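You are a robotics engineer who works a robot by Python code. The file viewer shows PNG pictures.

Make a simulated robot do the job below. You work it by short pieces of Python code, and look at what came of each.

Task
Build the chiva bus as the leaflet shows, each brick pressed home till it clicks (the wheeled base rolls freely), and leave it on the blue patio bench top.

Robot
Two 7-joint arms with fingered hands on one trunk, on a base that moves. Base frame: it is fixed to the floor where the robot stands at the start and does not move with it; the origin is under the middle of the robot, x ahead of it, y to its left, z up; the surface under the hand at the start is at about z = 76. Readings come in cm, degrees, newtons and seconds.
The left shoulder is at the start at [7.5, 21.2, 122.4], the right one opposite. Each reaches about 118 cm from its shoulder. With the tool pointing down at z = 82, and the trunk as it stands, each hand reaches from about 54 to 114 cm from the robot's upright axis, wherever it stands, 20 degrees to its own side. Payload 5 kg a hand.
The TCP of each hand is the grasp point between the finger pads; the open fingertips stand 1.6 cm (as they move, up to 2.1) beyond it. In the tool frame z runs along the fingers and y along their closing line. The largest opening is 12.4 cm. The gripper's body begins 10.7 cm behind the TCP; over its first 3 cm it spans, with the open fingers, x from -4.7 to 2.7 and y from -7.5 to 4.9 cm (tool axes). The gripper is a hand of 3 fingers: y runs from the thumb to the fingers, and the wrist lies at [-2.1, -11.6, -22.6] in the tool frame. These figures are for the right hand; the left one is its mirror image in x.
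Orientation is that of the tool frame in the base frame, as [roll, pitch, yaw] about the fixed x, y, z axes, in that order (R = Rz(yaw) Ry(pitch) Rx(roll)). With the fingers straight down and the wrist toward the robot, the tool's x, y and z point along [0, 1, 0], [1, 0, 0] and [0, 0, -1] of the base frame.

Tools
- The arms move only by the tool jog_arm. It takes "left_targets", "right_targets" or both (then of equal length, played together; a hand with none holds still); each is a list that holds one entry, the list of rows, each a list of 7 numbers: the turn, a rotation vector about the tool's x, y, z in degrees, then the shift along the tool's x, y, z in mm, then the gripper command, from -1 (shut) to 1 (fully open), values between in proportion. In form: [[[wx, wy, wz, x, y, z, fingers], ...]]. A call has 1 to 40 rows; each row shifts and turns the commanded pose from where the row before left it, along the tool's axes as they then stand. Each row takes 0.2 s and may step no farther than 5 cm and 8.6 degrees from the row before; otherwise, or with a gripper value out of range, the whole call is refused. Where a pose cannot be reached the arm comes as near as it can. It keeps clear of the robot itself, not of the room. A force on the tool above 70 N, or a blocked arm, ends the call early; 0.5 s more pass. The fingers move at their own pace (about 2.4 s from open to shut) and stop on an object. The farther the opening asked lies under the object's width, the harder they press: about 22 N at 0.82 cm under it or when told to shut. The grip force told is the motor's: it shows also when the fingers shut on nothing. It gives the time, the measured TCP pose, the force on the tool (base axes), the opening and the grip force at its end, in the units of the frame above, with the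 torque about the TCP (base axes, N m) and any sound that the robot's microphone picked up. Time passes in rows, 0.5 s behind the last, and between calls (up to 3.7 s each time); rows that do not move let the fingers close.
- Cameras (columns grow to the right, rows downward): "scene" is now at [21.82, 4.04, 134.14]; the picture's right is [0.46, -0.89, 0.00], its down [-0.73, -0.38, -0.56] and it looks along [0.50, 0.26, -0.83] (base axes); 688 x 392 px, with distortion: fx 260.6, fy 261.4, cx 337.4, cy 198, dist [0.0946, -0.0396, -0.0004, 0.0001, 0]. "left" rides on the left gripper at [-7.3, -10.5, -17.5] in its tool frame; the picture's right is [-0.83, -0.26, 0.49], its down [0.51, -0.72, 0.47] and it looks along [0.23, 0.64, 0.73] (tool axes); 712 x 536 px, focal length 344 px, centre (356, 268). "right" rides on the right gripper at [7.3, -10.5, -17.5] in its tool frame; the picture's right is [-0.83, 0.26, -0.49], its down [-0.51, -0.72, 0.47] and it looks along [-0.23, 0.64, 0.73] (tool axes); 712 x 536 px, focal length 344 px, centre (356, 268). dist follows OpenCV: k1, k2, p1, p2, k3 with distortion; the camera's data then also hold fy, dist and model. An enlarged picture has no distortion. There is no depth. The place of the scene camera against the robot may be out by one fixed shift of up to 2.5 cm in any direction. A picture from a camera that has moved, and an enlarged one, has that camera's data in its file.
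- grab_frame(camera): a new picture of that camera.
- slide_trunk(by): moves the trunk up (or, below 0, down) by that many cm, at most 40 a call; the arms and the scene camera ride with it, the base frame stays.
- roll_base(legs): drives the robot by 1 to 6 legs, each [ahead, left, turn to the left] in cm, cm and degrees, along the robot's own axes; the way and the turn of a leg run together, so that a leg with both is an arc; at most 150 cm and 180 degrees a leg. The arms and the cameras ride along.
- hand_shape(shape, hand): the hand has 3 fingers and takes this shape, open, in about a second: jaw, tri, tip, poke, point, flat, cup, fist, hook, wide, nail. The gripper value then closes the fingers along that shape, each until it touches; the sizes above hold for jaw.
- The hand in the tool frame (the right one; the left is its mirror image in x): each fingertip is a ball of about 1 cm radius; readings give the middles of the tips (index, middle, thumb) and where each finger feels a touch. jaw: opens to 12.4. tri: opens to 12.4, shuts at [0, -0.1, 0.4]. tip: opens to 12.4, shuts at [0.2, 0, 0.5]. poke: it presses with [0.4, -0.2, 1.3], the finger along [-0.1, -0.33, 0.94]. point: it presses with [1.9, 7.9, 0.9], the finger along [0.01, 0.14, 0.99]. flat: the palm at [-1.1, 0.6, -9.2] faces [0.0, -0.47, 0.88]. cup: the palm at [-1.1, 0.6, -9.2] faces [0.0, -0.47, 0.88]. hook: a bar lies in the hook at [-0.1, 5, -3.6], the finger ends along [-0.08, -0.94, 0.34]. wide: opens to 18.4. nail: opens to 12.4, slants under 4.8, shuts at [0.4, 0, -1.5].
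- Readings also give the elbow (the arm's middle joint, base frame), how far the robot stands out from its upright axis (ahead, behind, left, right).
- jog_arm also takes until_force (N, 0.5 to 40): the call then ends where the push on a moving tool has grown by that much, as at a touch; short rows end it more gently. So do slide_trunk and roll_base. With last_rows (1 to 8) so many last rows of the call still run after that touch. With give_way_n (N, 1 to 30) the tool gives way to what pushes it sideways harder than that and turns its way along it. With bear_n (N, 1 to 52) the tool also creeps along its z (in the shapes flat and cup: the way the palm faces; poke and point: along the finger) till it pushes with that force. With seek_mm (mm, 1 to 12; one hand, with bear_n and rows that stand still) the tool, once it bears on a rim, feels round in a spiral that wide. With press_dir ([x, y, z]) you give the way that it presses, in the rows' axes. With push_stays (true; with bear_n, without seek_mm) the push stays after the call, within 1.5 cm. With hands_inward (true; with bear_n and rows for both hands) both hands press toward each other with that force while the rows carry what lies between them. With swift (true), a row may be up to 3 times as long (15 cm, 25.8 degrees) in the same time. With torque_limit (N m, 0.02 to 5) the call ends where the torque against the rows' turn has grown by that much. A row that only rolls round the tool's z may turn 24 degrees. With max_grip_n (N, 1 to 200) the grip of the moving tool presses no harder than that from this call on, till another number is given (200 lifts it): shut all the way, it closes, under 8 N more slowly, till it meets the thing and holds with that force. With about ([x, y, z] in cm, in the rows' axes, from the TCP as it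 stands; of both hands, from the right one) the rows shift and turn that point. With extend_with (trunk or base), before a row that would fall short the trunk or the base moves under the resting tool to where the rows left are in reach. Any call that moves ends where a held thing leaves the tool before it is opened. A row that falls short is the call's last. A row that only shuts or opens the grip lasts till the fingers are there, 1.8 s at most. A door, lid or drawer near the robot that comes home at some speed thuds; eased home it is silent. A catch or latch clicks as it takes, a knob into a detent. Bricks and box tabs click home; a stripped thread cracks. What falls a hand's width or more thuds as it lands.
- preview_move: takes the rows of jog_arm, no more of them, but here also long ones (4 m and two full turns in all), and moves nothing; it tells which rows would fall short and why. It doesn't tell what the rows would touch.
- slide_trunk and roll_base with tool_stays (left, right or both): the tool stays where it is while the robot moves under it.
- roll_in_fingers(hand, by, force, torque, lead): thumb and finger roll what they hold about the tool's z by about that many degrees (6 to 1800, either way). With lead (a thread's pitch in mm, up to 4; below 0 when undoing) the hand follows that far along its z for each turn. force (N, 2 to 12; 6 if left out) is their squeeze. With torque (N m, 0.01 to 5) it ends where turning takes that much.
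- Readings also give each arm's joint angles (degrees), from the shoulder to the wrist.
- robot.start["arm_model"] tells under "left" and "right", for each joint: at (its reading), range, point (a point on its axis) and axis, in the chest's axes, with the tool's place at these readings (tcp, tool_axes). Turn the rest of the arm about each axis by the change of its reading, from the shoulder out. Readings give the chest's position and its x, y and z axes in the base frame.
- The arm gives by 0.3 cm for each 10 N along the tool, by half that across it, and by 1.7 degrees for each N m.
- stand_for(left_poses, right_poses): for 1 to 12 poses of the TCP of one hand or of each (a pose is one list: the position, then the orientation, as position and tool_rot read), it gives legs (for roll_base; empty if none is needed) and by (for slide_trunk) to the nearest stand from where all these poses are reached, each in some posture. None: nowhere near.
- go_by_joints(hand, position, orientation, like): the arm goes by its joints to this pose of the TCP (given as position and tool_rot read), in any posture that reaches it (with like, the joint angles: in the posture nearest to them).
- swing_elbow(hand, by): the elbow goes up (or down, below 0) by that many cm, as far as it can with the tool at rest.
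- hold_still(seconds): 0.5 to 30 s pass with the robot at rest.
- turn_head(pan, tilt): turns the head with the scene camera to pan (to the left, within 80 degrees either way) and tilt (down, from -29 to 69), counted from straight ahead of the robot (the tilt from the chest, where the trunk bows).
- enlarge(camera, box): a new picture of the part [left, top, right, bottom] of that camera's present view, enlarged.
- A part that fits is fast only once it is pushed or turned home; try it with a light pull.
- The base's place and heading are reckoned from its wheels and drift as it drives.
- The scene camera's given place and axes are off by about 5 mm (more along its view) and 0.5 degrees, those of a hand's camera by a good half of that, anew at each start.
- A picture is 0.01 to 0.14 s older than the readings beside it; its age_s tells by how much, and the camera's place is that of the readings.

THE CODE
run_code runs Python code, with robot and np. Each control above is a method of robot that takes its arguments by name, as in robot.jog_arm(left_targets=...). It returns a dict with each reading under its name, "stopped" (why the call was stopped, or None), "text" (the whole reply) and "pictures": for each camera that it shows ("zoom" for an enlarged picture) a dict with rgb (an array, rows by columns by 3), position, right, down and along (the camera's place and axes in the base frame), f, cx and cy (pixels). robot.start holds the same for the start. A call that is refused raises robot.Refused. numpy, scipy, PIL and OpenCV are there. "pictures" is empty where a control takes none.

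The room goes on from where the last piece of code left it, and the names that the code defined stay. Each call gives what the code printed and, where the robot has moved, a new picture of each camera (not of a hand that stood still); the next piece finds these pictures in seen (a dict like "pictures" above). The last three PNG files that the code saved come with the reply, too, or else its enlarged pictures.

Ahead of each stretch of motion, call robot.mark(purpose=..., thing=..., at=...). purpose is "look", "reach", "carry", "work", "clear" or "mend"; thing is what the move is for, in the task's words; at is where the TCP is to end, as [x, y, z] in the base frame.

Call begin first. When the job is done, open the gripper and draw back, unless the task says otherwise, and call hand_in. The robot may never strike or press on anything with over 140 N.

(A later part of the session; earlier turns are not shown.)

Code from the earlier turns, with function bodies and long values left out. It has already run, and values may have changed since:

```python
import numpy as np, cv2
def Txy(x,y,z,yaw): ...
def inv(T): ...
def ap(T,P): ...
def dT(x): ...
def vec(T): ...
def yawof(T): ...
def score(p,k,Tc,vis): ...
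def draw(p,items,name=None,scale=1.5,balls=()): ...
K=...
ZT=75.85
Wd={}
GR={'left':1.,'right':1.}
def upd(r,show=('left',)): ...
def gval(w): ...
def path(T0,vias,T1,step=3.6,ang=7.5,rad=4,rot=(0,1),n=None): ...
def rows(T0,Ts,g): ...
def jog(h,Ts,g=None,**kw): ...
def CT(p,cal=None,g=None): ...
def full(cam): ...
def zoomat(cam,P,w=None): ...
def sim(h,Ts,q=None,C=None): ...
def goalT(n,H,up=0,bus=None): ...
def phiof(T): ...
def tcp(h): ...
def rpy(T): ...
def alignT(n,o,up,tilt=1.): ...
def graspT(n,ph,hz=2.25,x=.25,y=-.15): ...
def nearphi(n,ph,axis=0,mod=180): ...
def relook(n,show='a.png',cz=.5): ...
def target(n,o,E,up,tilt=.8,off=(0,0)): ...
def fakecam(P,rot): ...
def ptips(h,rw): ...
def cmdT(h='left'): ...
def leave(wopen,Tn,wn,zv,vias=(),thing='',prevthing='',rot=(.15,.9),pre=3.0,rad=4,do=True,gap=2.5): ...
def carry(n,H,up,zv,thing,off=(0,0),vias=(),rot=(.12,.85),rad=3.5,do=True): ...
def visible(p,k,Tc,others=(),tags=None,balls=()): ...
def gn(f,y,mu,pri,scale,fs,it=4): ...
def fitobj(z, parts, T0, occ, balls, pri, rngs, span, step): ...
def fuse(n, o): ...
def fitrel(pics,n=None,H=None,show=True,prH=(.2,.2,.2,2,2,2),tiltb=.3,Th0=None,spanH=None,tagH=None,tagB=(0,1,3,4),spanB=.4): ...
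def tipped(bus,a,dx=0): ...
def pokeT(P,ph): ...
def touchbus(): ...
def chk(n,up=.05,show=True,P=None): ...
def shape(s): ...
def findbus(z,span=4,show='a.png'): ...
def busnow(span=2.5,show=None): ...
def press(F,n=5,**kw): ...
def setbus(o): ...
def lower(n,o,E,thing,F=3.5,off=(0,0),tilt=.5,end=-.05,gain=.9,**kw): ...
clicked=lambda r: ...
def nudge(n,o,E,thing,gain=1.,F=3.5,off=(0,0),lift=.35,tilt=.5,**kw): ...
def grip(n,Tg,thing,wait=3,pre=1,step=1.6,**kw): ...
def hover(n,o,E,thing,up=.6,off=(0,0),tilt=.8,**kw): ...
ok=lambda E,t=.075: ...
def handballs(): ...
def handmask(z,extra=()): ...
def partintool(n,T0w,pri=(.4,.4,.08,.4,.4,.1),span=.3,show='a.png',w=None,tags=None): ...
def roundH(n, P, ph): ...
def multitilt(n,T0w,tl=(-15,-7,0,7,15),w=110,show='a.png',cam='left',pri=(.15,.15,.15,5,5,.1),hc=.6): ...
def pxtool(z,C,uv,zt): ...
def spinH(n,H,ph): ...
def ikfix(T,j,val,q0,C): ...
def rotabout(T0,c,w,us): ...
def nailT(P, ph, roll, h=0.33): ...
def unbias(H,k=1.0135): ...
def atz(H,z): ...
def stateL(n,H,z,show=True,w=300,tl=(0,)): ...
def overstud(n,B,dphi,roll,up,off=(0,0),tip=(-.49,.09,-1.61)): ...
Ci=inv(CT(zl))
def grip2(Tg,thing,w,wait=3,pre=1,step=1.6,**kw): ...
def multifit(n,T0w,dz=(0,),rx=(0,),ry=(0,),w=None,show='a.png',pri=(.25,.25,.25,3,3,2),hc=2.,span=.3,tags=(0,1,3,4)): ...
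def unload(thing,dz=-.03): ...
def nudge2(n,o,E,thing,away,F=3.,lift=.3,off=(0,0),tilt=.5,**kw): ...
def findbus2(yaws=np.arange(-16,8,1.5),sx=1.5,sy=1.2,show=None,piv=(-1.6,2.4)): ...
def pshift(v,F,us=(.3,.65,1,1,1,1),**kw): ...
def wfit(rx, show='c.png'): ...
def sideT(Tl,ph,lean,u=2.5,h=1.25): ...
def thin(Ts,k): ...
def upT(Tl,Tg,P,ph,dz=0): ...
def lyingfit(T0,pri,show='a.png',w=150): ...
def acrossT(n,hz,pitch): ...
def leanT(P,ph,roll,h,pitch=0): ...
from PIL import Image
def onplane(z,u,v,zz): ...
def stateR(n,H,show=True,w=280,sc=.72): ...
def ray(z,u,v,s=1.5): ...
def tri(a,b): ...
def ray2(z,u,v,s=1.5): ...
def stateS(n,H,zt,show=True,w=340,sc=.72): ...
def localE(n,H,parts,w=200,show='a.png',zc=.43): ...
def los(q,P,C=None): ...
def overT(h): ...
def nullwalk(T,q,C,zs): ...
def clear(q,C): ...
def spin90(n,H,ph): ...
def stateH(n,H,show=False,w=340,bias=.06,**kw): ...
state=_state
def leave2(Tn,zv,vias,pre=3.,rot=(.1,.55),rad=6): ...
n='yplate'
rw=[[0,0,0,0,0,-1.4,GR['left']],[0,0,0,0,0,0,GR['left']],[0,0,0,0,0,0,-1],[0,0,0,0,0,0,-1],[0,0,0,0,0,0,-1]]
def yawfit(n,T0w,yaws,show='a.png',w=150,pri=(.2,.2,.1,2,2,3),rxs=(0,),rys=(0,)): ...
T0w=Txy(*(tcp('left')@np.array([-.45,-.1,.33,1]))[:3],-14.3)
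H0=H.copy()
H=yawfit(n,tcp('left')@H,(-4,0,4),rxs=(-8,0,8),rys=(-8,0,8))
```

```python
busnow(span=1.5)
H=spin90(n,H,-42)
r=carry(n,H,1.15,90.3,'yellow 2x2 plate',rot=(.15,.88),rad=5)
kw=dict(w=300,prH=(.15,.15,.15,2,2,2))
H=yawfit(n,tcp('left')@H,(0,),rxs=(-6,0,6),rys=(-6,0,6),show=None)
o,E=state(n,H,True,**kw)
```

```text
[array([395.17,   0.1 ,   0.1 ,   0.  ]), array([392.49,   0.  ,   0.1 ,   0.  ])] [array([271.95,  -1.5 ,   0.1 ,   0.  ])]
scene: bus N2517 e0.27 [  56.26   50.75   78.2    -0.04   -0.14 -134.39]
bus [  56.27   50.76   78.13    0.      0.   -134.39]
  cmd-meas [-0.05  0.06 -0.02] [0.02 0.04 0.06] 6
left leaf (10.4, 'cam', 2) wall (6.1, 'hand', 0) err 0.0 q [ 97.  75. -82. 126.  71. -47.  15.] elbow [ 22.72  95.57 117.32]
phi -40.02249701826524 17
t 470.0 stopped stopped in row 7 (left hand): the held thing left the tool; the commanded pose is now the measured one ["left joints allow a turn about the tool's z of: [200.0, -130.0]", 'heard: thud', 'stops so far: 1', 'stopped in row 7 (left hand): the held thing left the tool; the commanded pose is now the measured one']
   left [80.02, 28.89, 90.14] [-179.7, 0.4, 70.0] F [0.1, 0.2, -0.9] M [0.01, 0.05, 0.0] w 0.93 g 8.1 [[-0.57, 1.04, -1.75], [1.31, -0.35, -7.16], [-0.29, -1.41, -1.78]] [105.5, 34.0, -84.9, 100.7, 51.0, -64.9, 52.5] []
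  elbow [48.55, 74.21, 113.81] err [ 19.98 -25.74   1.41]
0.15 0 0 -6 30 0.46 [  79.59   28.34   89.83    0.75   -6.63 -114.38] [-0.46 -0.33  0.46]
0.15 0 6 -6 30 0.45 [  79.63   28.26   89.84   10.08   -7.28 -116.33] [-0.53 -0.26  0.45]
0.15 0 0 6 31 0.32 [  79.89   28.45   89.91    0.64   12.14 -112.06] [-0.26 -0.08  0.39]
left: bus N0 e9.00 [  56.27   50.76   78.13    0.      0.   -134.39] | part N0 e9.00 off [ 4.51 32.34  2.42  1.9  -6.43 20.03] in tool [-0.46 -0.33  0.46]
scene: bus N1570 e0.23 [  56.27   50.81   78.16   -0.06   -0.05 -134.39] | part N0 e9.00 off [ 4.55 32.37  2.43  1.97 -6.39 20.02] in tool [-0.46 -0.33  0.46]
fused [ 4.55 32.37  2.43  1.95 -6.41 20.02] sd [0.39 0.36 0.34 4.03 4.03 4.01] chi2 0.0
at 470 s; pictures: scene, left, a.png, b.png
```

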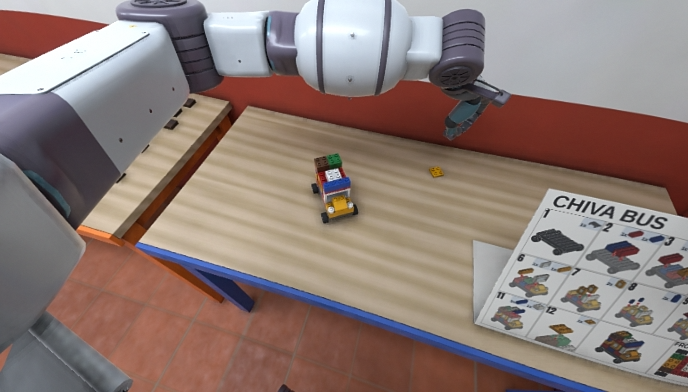

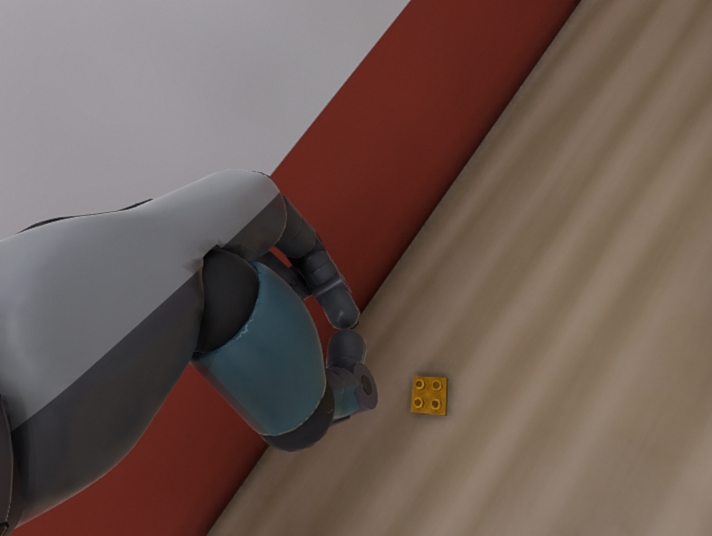

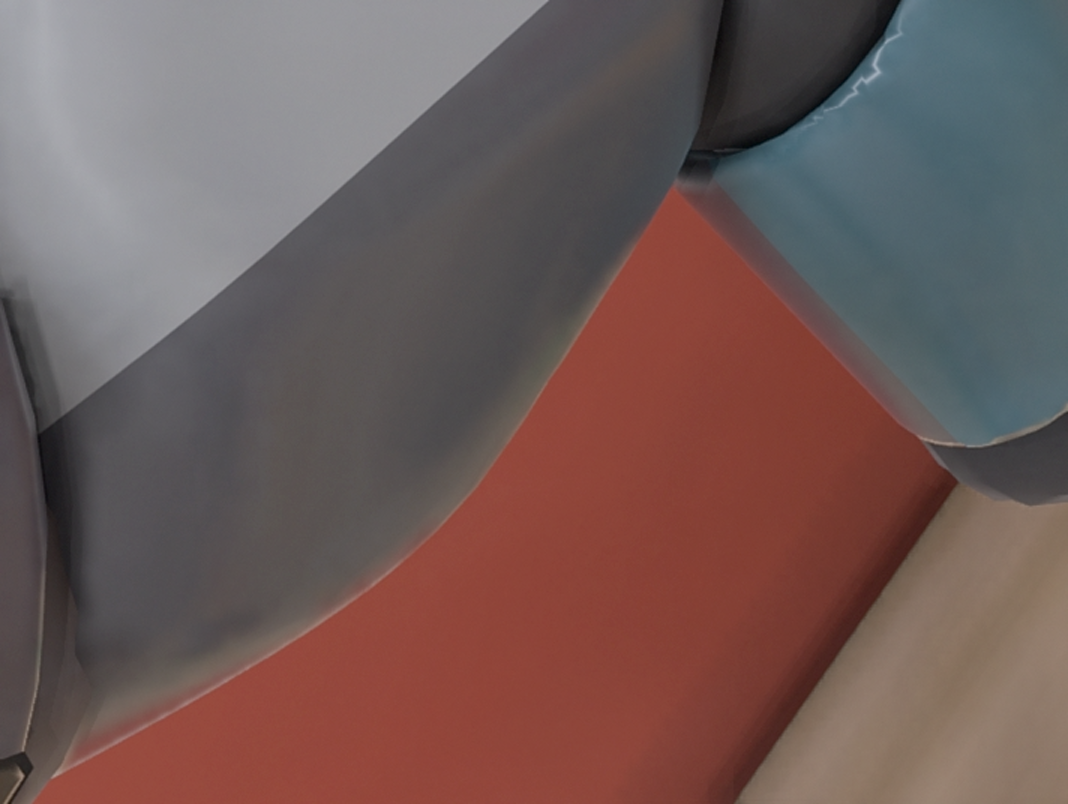

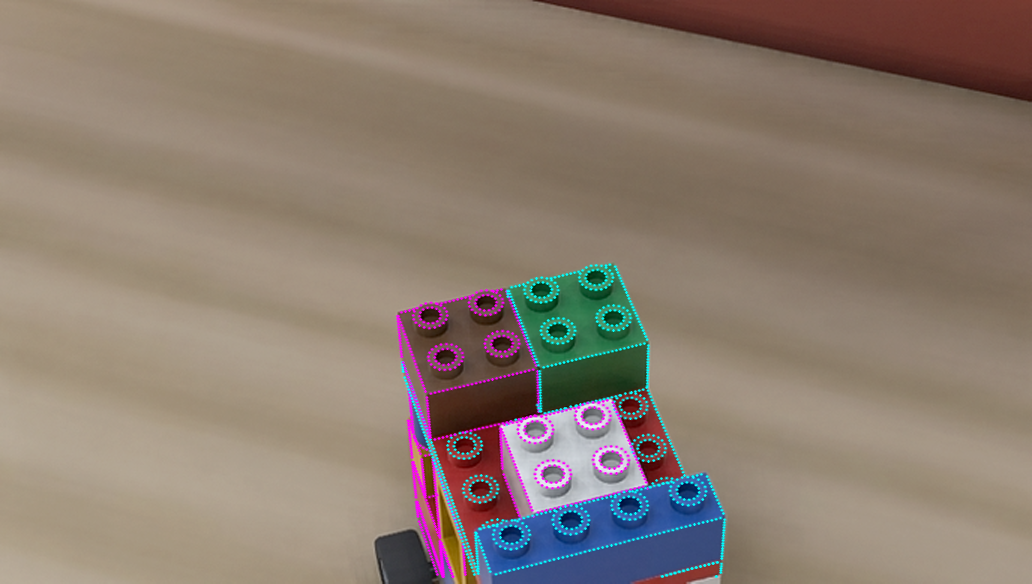

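```python
fl=full('left');P=onplane(fl,429,396,ZT+.8);print(P)
res=[]
for y in range(-90,0,10):
    T=Txy(P[0],P[1],ZT,y);zz=zoomat('left',P,90);Ci=inv(CT(zz)) if y==-90 else Ci
    if y==-90:z0=zz
    m=fitobj(z0,[(K[n],np.eye(4),(0,1,3,4))],Ci@T,[],[],(.5,.5,.1,.5,.5,8),(10,6,3,2),.4,.08)
    res.append((score(z0,K[n],m['Tc'],visible(z0,K[n],m['Tc'],[],(0,1,3,4),[])),m))
res.sort(key=lambda t:-t[0])
for s,m in res[:3]:print(round(s,2),m['N'],round(m['e'],2),rpy(CT(z0)@m['Tc']))
T=CT(z0)@res[0][1]['Tc'];Wd[n]=Txy(T[0,3],T[1,3],ZT,yawof(T));draw(z0,[(K[n],res[0][1]['Tc'])],'a.png')
ph=nearphi(n,-35,0,90);print(ph);sim('left',path(tcp('left'),[],nailT(Wd[n][:3,3],ph,0,.3)))
```

```text
[79.3  29.01 76.69]
0.41 255 0.43 [ 79.31  29.43  76.     0.38  -0.36 -47.8 ]
0.25 167 0.59 [ 79.29  29.26  76.02  -0.45  -1.12 -40.6 ]
0.23 147 0.47 [ 79.31  29.23  75.83  -0.52   0.15 -58.63]
-47.79866996951435
left leaf (12.4, 'cam', 0) wall (7.5, 'palm', 5) err 0.0 q [ 97.  34. -89.  89.  65. -43.  13.] elbow [ 46.86  73.76 107.68]
at 470 s; pictures: a.png
```

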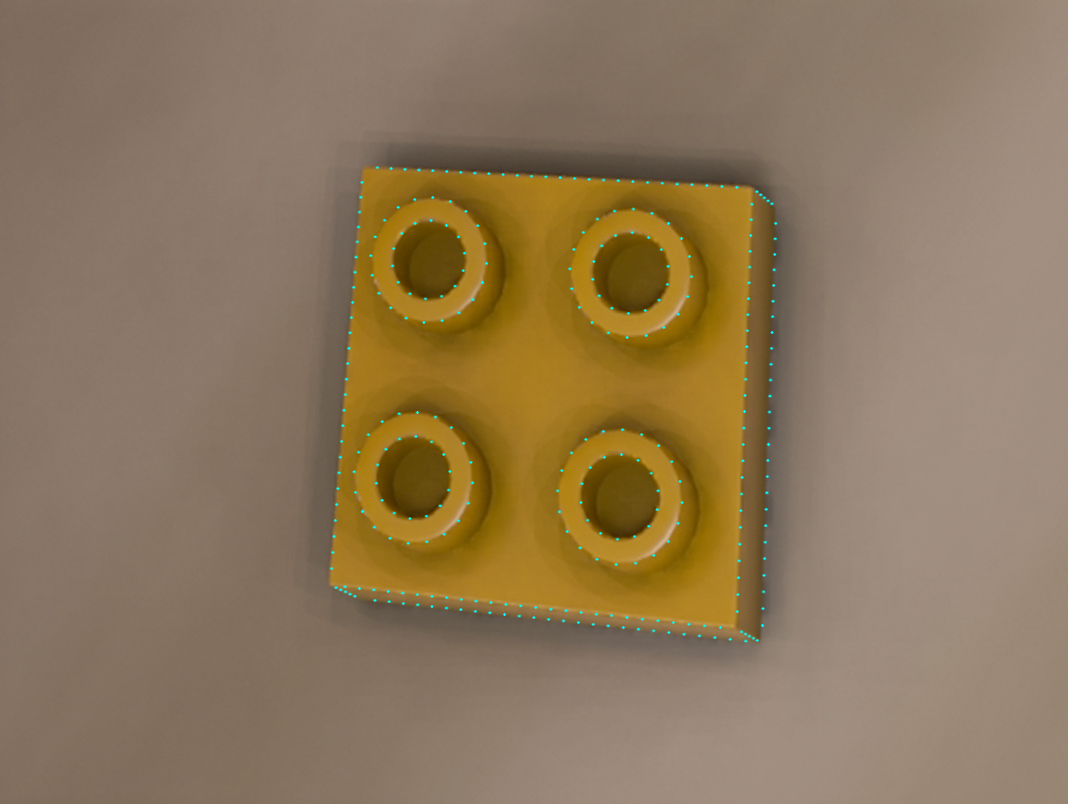

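```python
ph=nearphi(n,-45,0,90)+3
NP=np.array([-.42,-.12,-.33])
Tb=nailT(Wd[n][:3,3],ph,0,1.7);Tg=nailT(Wd[n][:3,3],ph,0,.1)
robot.mark(purpose='mend',thing='yellow 2x2 plate',at=[float(a) for a in Tg[:3,3]])
Tm=tcp('left');Ts=path(Tm,[np.r_[Tb[:2,3],82.]],Tb,rot=(0,.75),step=2.4)
r=jog('left',Ts+[Tb],gval(3.4))
dz=relook(n);print(dz,rpy(Wd[n]),(inv(tcp('left'))@Wd[n])[:3,3])
```

```text
t 472.3 stopped None ["left joints allow a turn about the tool's z of: [170.0, -160.0]", 'stops so far: 1']
   left [79.37, 30.1, 77.07] [179.9, 0.0, 45.3] F [-0.1, -0.3, -0.6] M [-0.01, 0.02, 0.03] w 3.34 g 0.0 [[-0.44, 2.71, -1.41], [1.29, -0.5, -5.72], [-0.32, -2.8, -1.69]] [99.0, 34.7, -90.6, 91.4, 61.9, -43.3, 19.5] []
yplate 258 0.37 moved [ 0.11 -0.14  0.03] 0.02
0.028136910261864045 [ 79.43  29.29  75.89   0.     0.   -47.77] [-0.51  0.49  1.32]
at 472 s; pictures: scene, left, a.png
```

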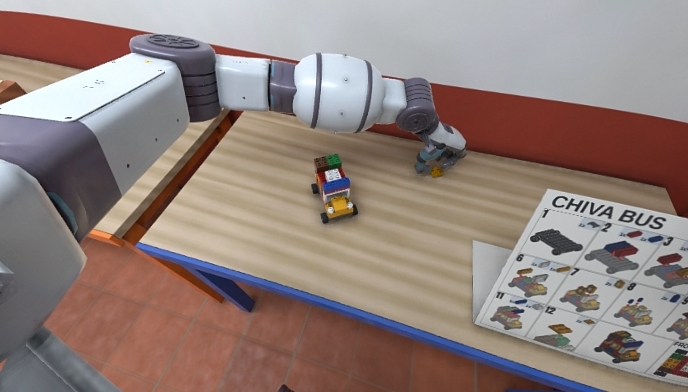

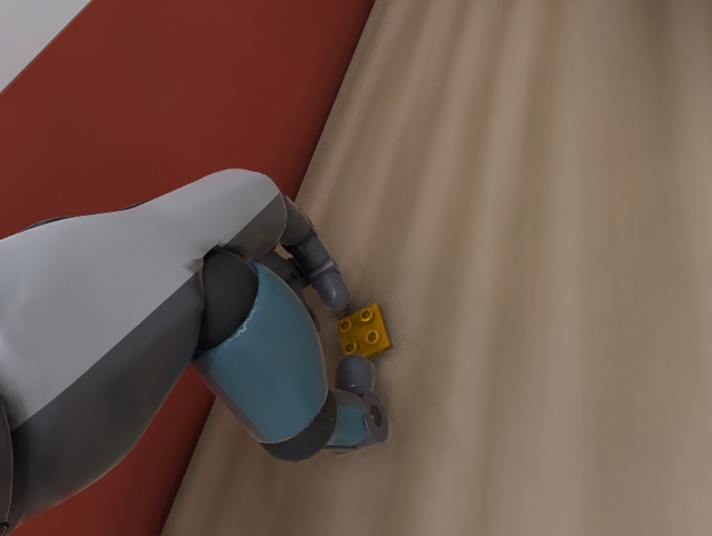

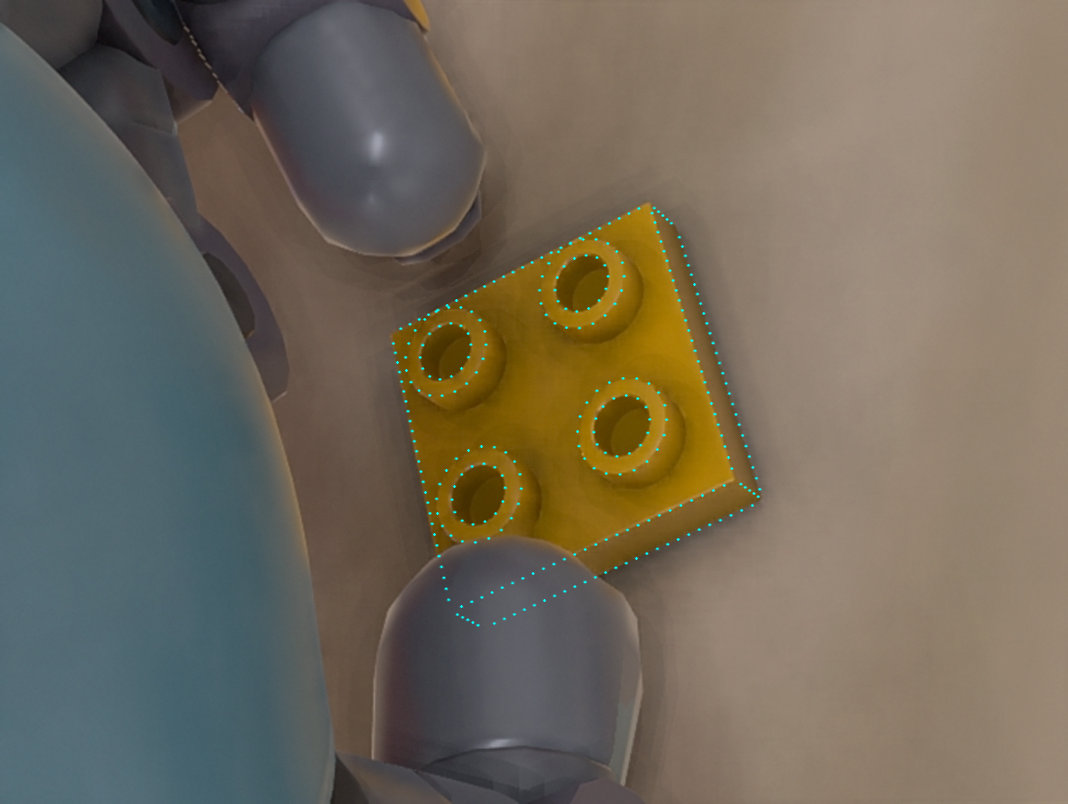

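```python
Tm=tcp('left');T1=Tm@Txy(-.07,.6,.2,0);T2=Tm@Txy(-.07,.6,1.1,0);T3=Tm@Txy(-.07,.6,2.15,0)
r=jog('left',[T1]+path(T1,[],T2,n=2)+path(T2,[],T3,n=5),until_force=2.5)
H=yawfit(n,Wd[n],(0,));print(H[:3,3])
```

```text
t 474.4 stopped stopped in row 8 (left hand): the force on the tool changed by as much as was asked; the commanded pose now lies on the row's line, as far along as the tool got ["left joints allow a turn about the tool's z of: [170.0, -160.0]", 'stops so far: 1', "stopped in row 8 (left hand): the force on the tool changed by as much as was asked; the commanded pose now lies on the row's line, as far along as the tool got"]
   left [79.76, 29.43, 75.56] [179.8, 0.0, 45.3] F [0.5, -0.1, 0.6] M [-0.01, 0.02, 0.03] w 3.42 g 0.2 [[-0.48, 2.71, -1.51], [1.29, -0.5, -5.72], [-0.32, -2.8, -1.69]] [97.8, 33.3, -90.5, 89.5, 61.2, -42.5, 19.1] [('left_touch', [[-0.88, 2.14, -0.4], None, None])]
0.37 0 0 0 213 0.42 [ 79.49  29.34  75.92   0.18  -0.58 -47.82] [-0.39 -0.31 -0.28]
[-0.39 -0.31 -0.28]
at 474 s; pictures: scene, left, a.png
```

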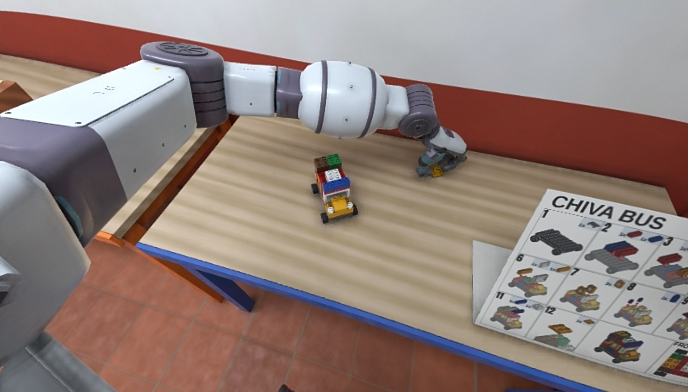

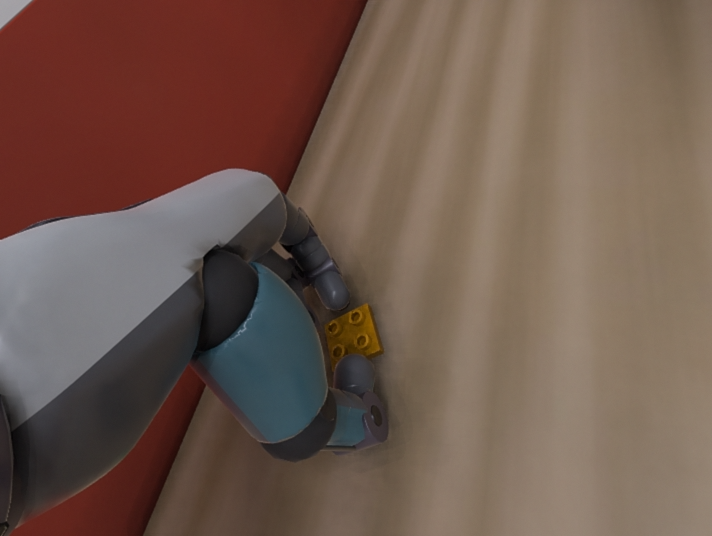

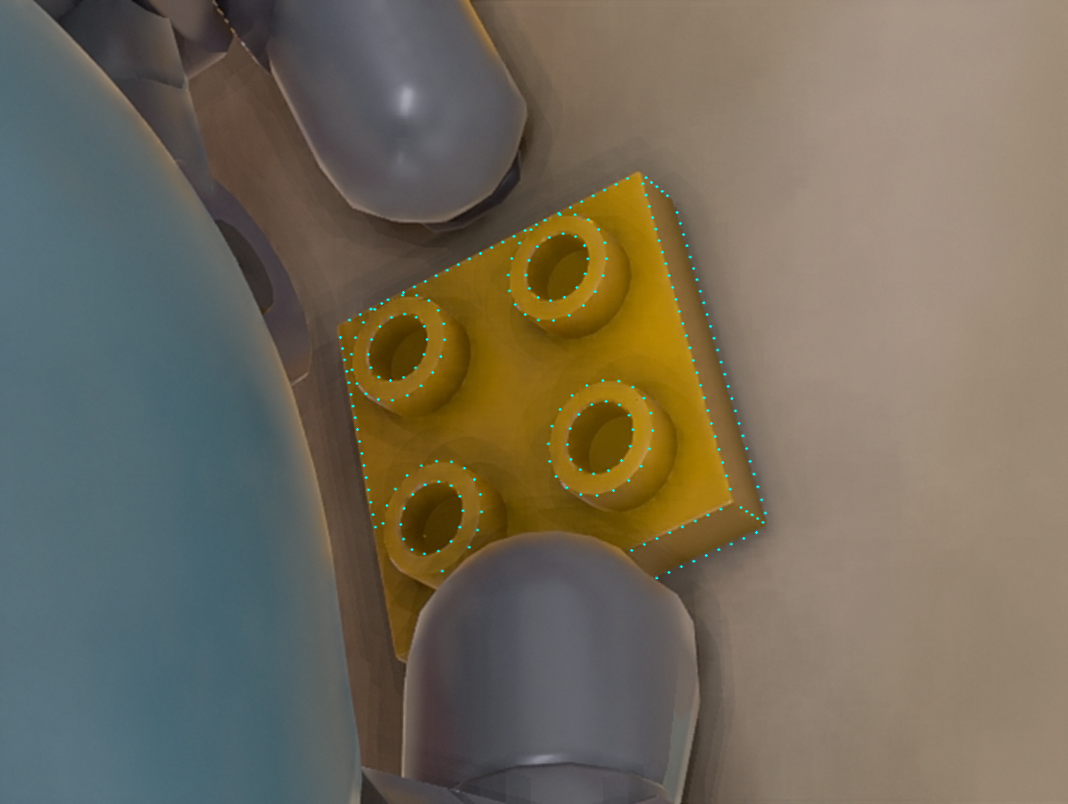

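```python
Tm=tcp('left');c=ap(Tm,[-.4,0,-.5]);T1=rotabout(Tm,c,Tm[:3,0]*np.radians(-2),[1])[0];T1[:3,3]+=Tm[:3,:3]@[0,-.17,0]+[0,0,.17]
rw=rows(Tm,[T1]*6,[GR['left']]*2+[-1]*4);GR['left']=-1.
r=upd(robot.jog_arm(left_targets=[rw],max_grip_n=8))
H=yawfit(n,Wd[n],(-4,0,4),show='b.png');print(H[:3,3])
assert r['left_gripper_width']>2.1 and r['left_grip_force']>4
r=upd(robot.jog_arm(left_targets=[[[0,0,0,0,0,-7,-1],[0,0,0,0,0,-8,-1]]]))
H0=H.copy();H=yawfit(n,tcp('left')@H,(0,),rxs=(-6,0,6),rys=(-6,0,6));print(vec(inv(H0)@H))
```

```text
t 477.0 stopped None ["left joints allow a turn about the tool's z of: [170.0, -160.0]", 'stops so far: 1']
   left [79.58, 29.55, 75.73] [177.7, 0.2, 45.2] F [0.4, -0.2, 1.7] M [0.02, 0.01, 0.04] w 2.5 g 7.7 [[-0.43, 2.18, -1.39], [1.35, -0.43, -6.99], [-0.3, -2.36, -1.66]] [97.0, 34.4, -89.9, 90.7, 59.5, -40.7, 20.0] [('left_touch', [[0.18, 1.48, -0.58], None, [0.19, -1.7, -0.57]])]
0.36 4 0 0 189 0.37 [ 79.36  29.37  75.88   0.13  -0.41 -46.2 ] [-0.37 -0.19 -0.09]
0.36 0 0 0 189 0.38 [ 79.36  29.37  75.88   0.13  -0.41 -46.21] [-0.37 -0.19 -0.09]
0.27 -4 0 0 146 0.46 [ 79.6   29.32  75.69   1.32  -0.75 -49.36] [-0.23  0.01  0.11]
[-0.37 -0.19 -0.09]
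t 477.8 stopped None ["left joints allow a turn about the tool's z of: [170.0, -160.0]", 'stops so far: 1']
   left [79.69, 29.43, 77.22] [177.7, 0.1, 45.2] F [0.6, 1.3, 0.5] M [0.02, -0.01, 0.02] w 2.45 g 8.5 [[-0.48, 2.08, -1.42], [1.41, -0.12, -7.19], [-0.18, -2.5, -1.62]] [97.7, 34.9, -89.3, 91.8, 60.2, -41.8, 20.0] [('left_touch', [[0.06, 1.52, -0.71], None, [0.22, -1.7, -0.63]])]
0.36 0 0 0 199 0.39 [ 79.39  29.52  77.43   2.06  -1.88 -48.25] [-0.3  -0.25 -0.04]
0.36 0 6 0 199 0.38 [ 79.39  29.52  77.43   2.11  -1.88 -48.25] [-0.3  -0.25 -0.04]
0.36 0 0 -6 199 0.4 [ 79.39  29.52  77.43   2.06  -1.95 -48.26] [-0.3  -0.25 -0.04]
[-0.06  0.07 -0.05  1.87 -1.46 -2.01]
at 478 s; pictures: scene, left, b.png, a.png
```

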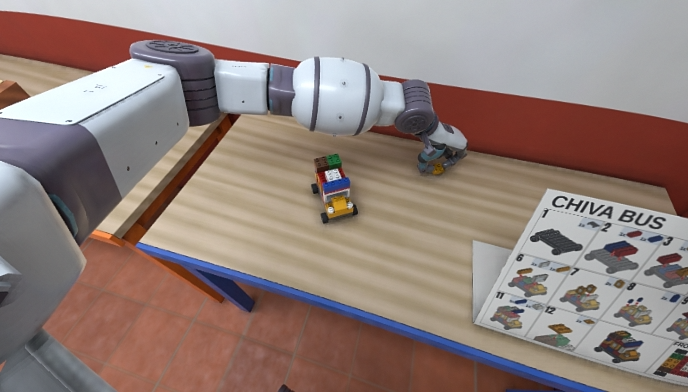

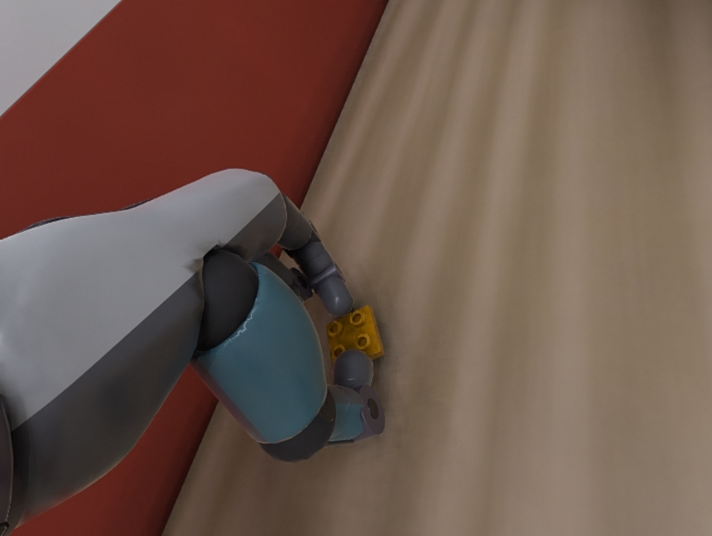

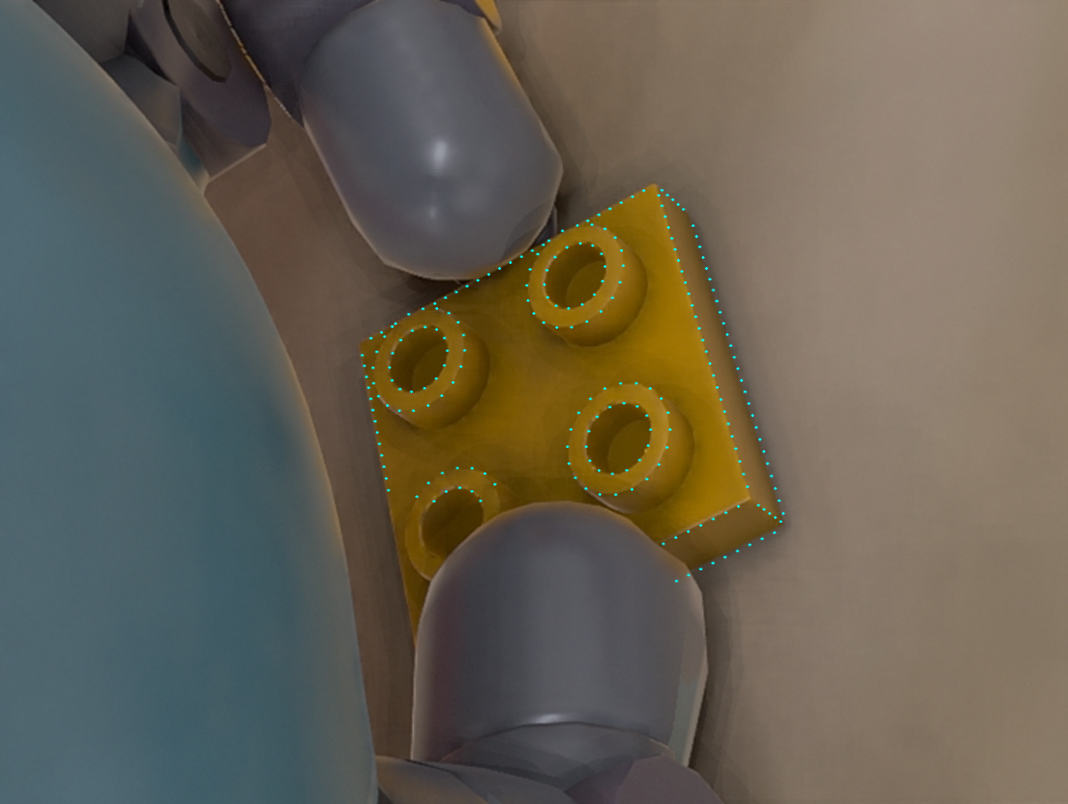

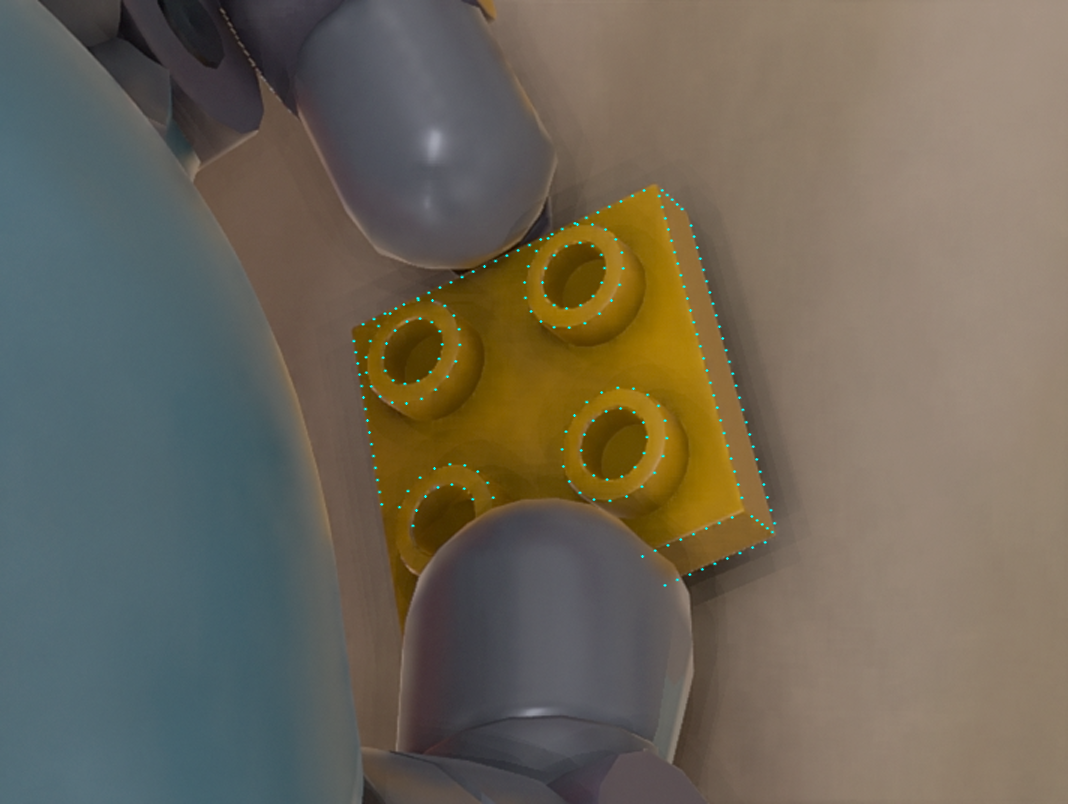

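```python
r=upd(robot.hold_still(seconds=2.))
H0=H.copy();H=yawfit(n,tcp('left')@H,(0,),rxs=(-4,0,4),rys=(-4,0,4));print(vec(inv(H0)@H))
z=zoomat('scene',tcp('left')[:3,3],45);Image.fromarray((255*(z['rgb']/255.)**.6).astype(np.uint8)).resize((1376,778)).save('b.png')
```

```text
t 479.8 stopped None ['stops so far: 1']
   left [79.71, 29.45, 77.19] [177.7, 0.2, 45.2] F [0.1, -0.1, 0.7] M [0.01, -0.03, 0.03] w 2.45 g 8.1 [[-0.48, 2.08, -1.42], [1.41, -0.12, -7.19], [-0.28, -2.52, -1.56]] [97.7, 34.9, -89.3, 91.8, 60.2, -41.8, 20.0] [('left_touch', [[0.11, 1.44, -0.74], None, [0.19, -1.72, -0.56]])]
0.36 0 -4 4 199 0.39 [ 79.38  29.52  77.42   1.51  -1.95 -47.28] [-0.34 -0.25 -0.06]
0.36 0 -4 0 200 0.4 [ 79.39  29.52  77.41   1.53  -2.04 -47.3 ] [-0.34 -0.25 -0.06]
0.36 0 0 4 199 0.4 [ 79.39  29.52  77.41   1.56  -2.   -47.29] [-0.34 -0.25 -0.06]
[-0.   -0.04  0.02 -0.51 -0.05  0.96]
at 480 s; pictures: scene, a.png, b.png
```

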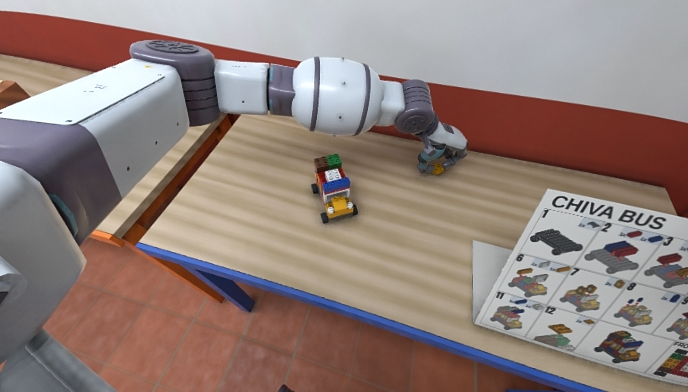

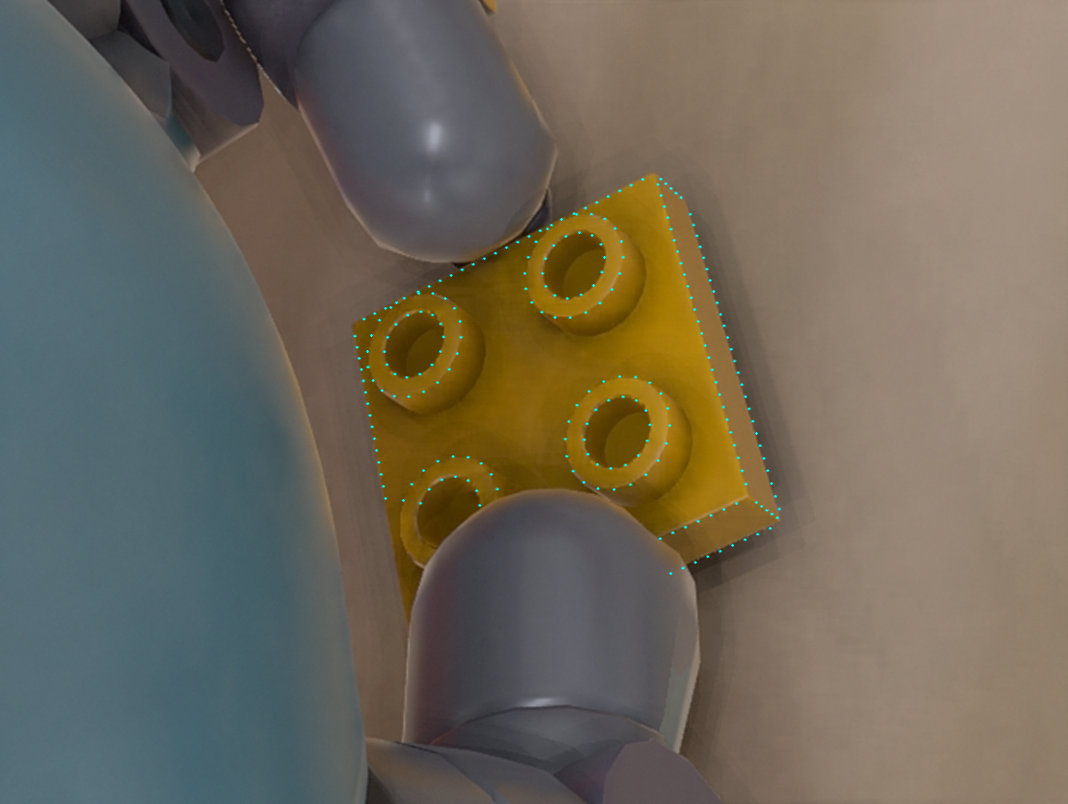

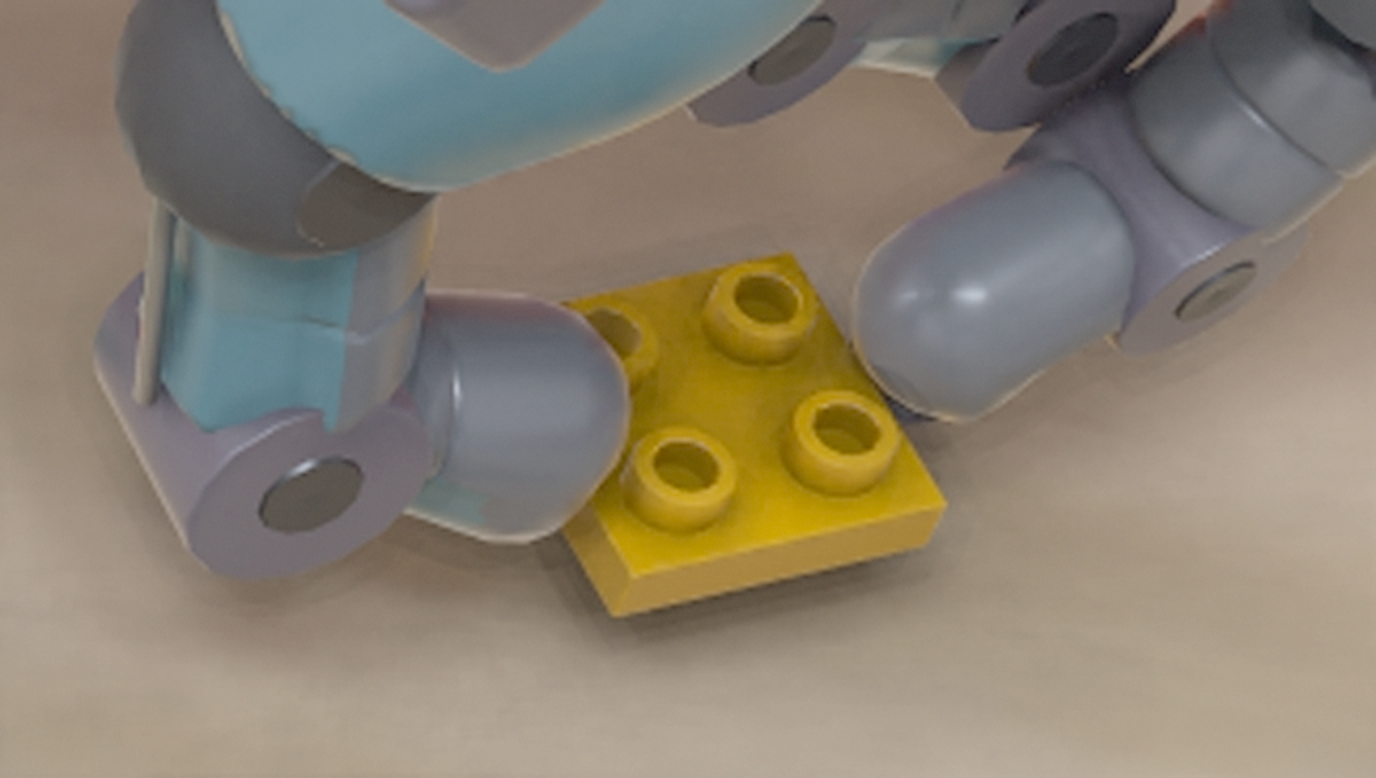

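```python
H=spin90(n,H,-44)
T0=cmdT();T1=goalT(n,H,1.15)
V=[np.array([70.5,40.5,79.3]),np.array([67.2,45.3,90.]),np.r_[T1[:2,3],89.9]]
Ts=path(T0,V,T1,rad=3.5,rot=(.1,.8),step=2.0);sim('left',Ts);print(len(Ts),phiof(T1))
low=[(ap(inv(Wd['bus']),ap(T,[0,-6.3,-.3]))) for T in Ts];print(np.round([p for p in low if p[1]<6.5][:6],1))
robot.mark(purpose='carry',thing='yellow 2x2 plate',at=[float(a) for a in goalT(n,H)[:3,3]])
r=upd(robot.jog_arm(left_targets=[rows(T0,Ts+[T1],-1)]));print(tcp('left')[:3,3]-T1[:3,3])
if not r['stopped']:
    H=yawfit(n,tcp('left')@H,(0,),rxs=(-6,0,6),rys=(-6,0,6),show=None)
    o,E=state(n,H,True,**kw)
```

```text
cmd-meas [-0.19 -0.01 -0.18] [ 0.06 -0.    0.07] 6
left leaf (18.2, 'cam', 0) wall (8.5, 'palm', 0) err 0.0 q [ 94.  75. -79. 125.  72. -46.  12.] elbow [ 22.55  95.56 116.85]
21 -41.715997252813146
[[-3.4  6.2 10.2]
 [-3.6  4.6 11.4]
 [-3.8  2.8 12. ]
 [-4.   0.8 12.1]
 [-4.3 -1.1 12.1]
 [-4.5 -3.1 12.1]]
t 484.7 stopped None ["left joints allow a turn about the tool's z of: [190.0, -140.0]", 'stops so far: 1']
   left [60.27, 54.16, 88.57] [179.9, 1.4, 48.1] F [-0.1, -0.3, -0.5] M [-0.02, -0.04, -0.03] w 2.45 g 7.7 [[-0.48, 2.08, -1.42], [1.41, -0.12, -7.19], [-0.28, -2.52, -1.56]] [102.6, 75.1, -88.2, 125.3, 72.8, -44.7, 12.3] [('left_touch', [[0.09, 1.5, -0.58], None, [0.23, -1.81, -0.63]])]
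[ 0.24 -0.07  0.23]
0.41 0 0 0 202 0.47 [  59.87   54.12   88.79    0.38    1.22 -134.49] [-0.34 -0.25 -0.06]
0.41 0 6 0 201 0.49 [  59.87   54.12   88.8     0.53    1.18 -134.51] [-0.34 -0.25 -0.07]
0.4 0 -6 6 182 0.35 [  59.86   54.14   88.79   -0.71    1.61 -134.23] [-0.33 -0.27 -0.06]
left: bus N1629 e0.38 [  56.39   50.82   78.31    0.1     0.14 -134.29] | part N198 e0.32 off [-0.02  0.22  1.18  0.56  0.91 -0.22] in tool [-0.33 -0.24 -0.06]
scene: bus N1336 e0.27 [  56.27   50.77   78.15   -0.06   -0.07 -134.41] | part N193 e0.24 off [ 0.03  0.16  1.29 -0.54  1.52  0.1 ] in tool [-0.46 -0.32  0.02]
fused [-0.01  0.19  1.22  0.23  1.12 -0.17] sd [0.03 0.03 0.03 0.25 0.24 0.19] chi2 15.8
at 485 s; pictures: scene, left, a.png, b.png
```

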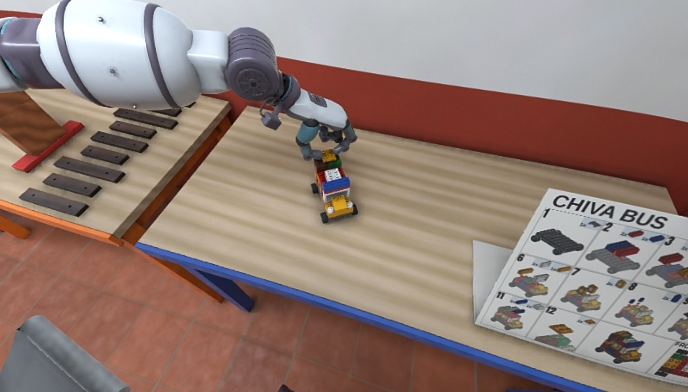

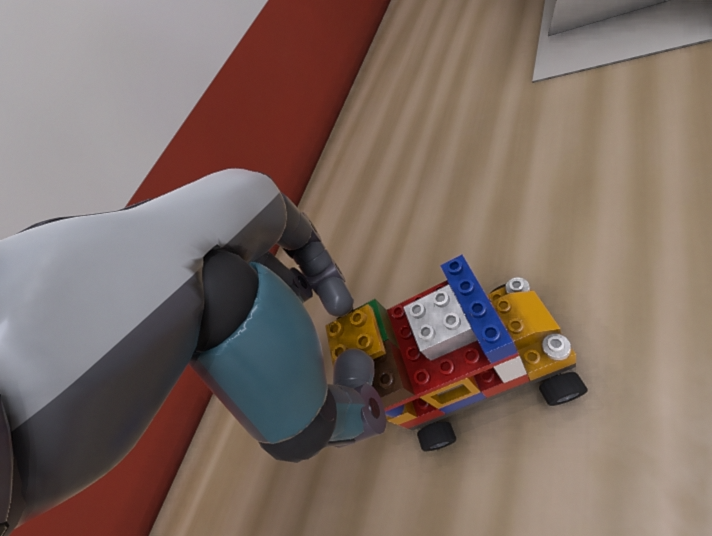

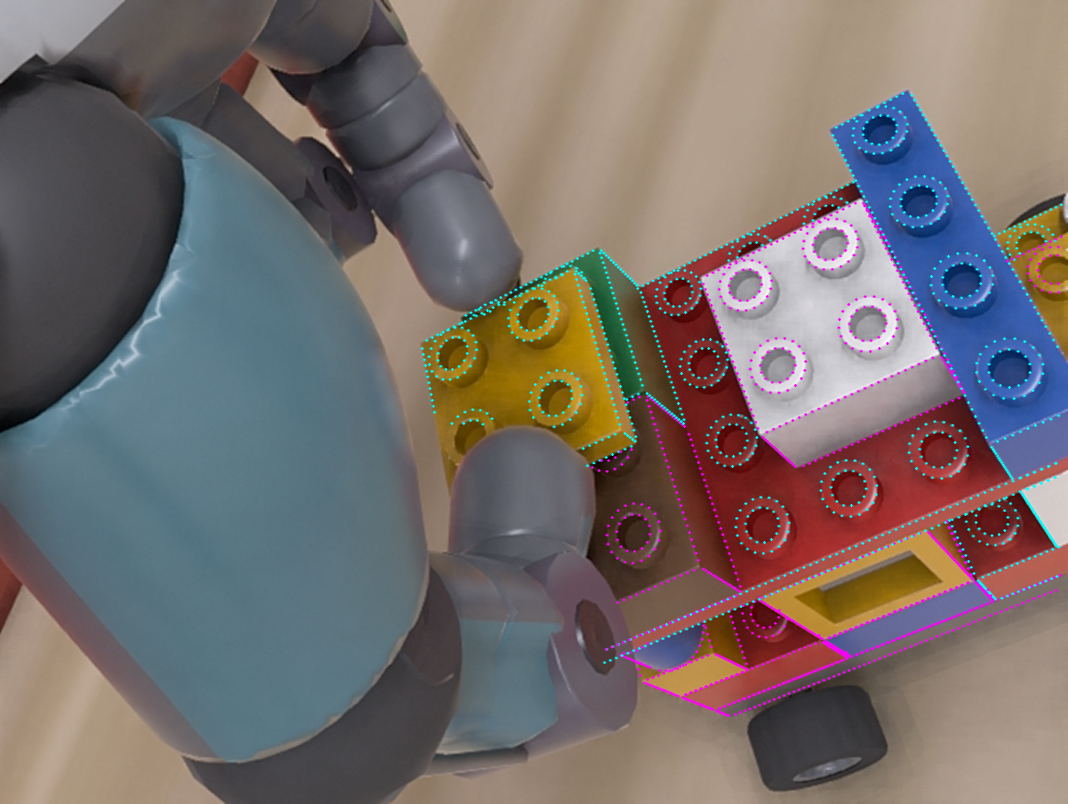

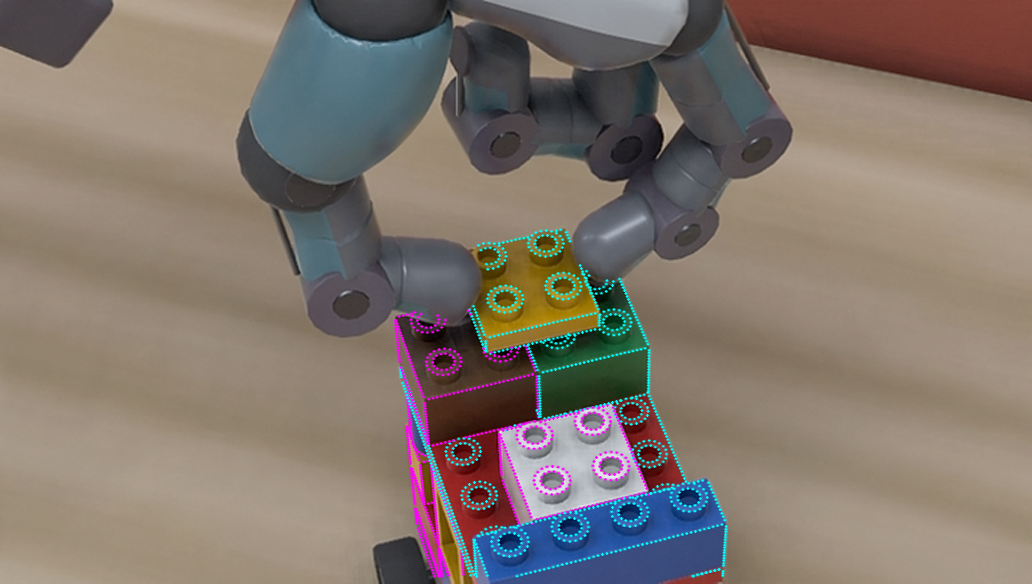

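```python
Eg=E.copy();Eg[:2]*=.85
o,E=hover(n,o,Eg,'yellow 2x2 plate',up=.68,tilt=.6,show=False,**kw)
o,E=lower(n,o,E,'yellow 2x2 plate',F=2.5,tilt=.3,gain=.8,show=True,**kw)
```

```text
t 485.8 stopped None ["left joints allow a turn about the tool's z of: [190.0, -140.0]", 'stops so far: 1']
   left [60.04, 54.44, 87.85] [-179.9, 2.3, 48.6] F [0.1, 0.5, 0.3] M [0.0, 0.0, 0.01] w 2.36 g 8.2 [[-0.49, 2.27, -1.23], [1.41, -0.12, -7.19], [-0.35, -2.35, -1.73]] [101.9, 75.2, -88.3, 125.1, 72.9, -44.2, 12.5] [('left_touch', [[0.09, 1.63, -0.49], None, [0.32, -1.58, -0.63]])]
left: bus N1525 e0.36 [  56.17   50.87   78.25   -0.04   -0.03 -134.35] | part N187 e0.27 off [ 0.01  0.02  0.49 -4.13  0.29 -0.37] in tool [-0.32 -0.16 -0.03]
scene: bus N1234 e0.25 [  56.25   50.75   78.18   -0.07   -0.1  -134.4 ] | part N193 e0.23 off [ 0.03 -0.02  0.57 -4.51  0.69 -0.51] in tool [-0.35 -0.06 -0.02]
fused [ 0.03 -0.02  0.56 -4.39  0.38 -0.41] sd [0.03 0.03 0.03 0.25 0.23 0.19] chi2 5.0
t 487.5 stopped stopped in row 6 (left hand): the force on the tool changed by as much as was asked; the commanded pose now lies on the row's line, as far along as the tool got ["left joints allow a turn about the tool's z of: [190.0, -140.0]", 'stops so far: 1', "stopped in row 6 (left hand): the force on the tool changed by as much as was asked; the commanded pose now lies on the row's line, as far along as the tool got"]
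   left [59.92, 54.35, 87.59] [178.7, 2.1, 48.6] F [0.2, 0.0, -0.9] M [0.0, 0.02, 0.03] w 2.39 g 7.8 [[-0.47, 2.08, -1.4], [1.41, -0.12, -7.19], [-0.32, -2.41, -1.6]] [101.1, 75.6, -88.2, 125.3, 72.0, -42.4, 12.7] [('left_touch', [[0.07, 1.53, -0.63], None, [0.24, -1.73, -0.62]])]
left: bus N1546 e0.38 [  56.34   50.78   78.36    0.12    0.   -134.33] | part N190 e0.25 off [ 0.01  0.01  0.31  0.71 -1.35 -0.14] in tool [-0.36 -0.24 -0.11]
scene: bus N1260 e0.26 [  56.19   50.69   78.17   -0.04   -0.07 -134.31] | part N189 e0.22 off [ 0.04 -0.    0.36  0.44 -1.17 -0.  ] in tool [-0.54 -0.29  0.04]
fused [-0.    0.02  0.29  0.71 -1.27 -0.14] sd [0.03 0.03 0.03 0.26 0.23 0.19] chi2 6.2
at 488 s; pictures: scene, left, a.png, b.png
```

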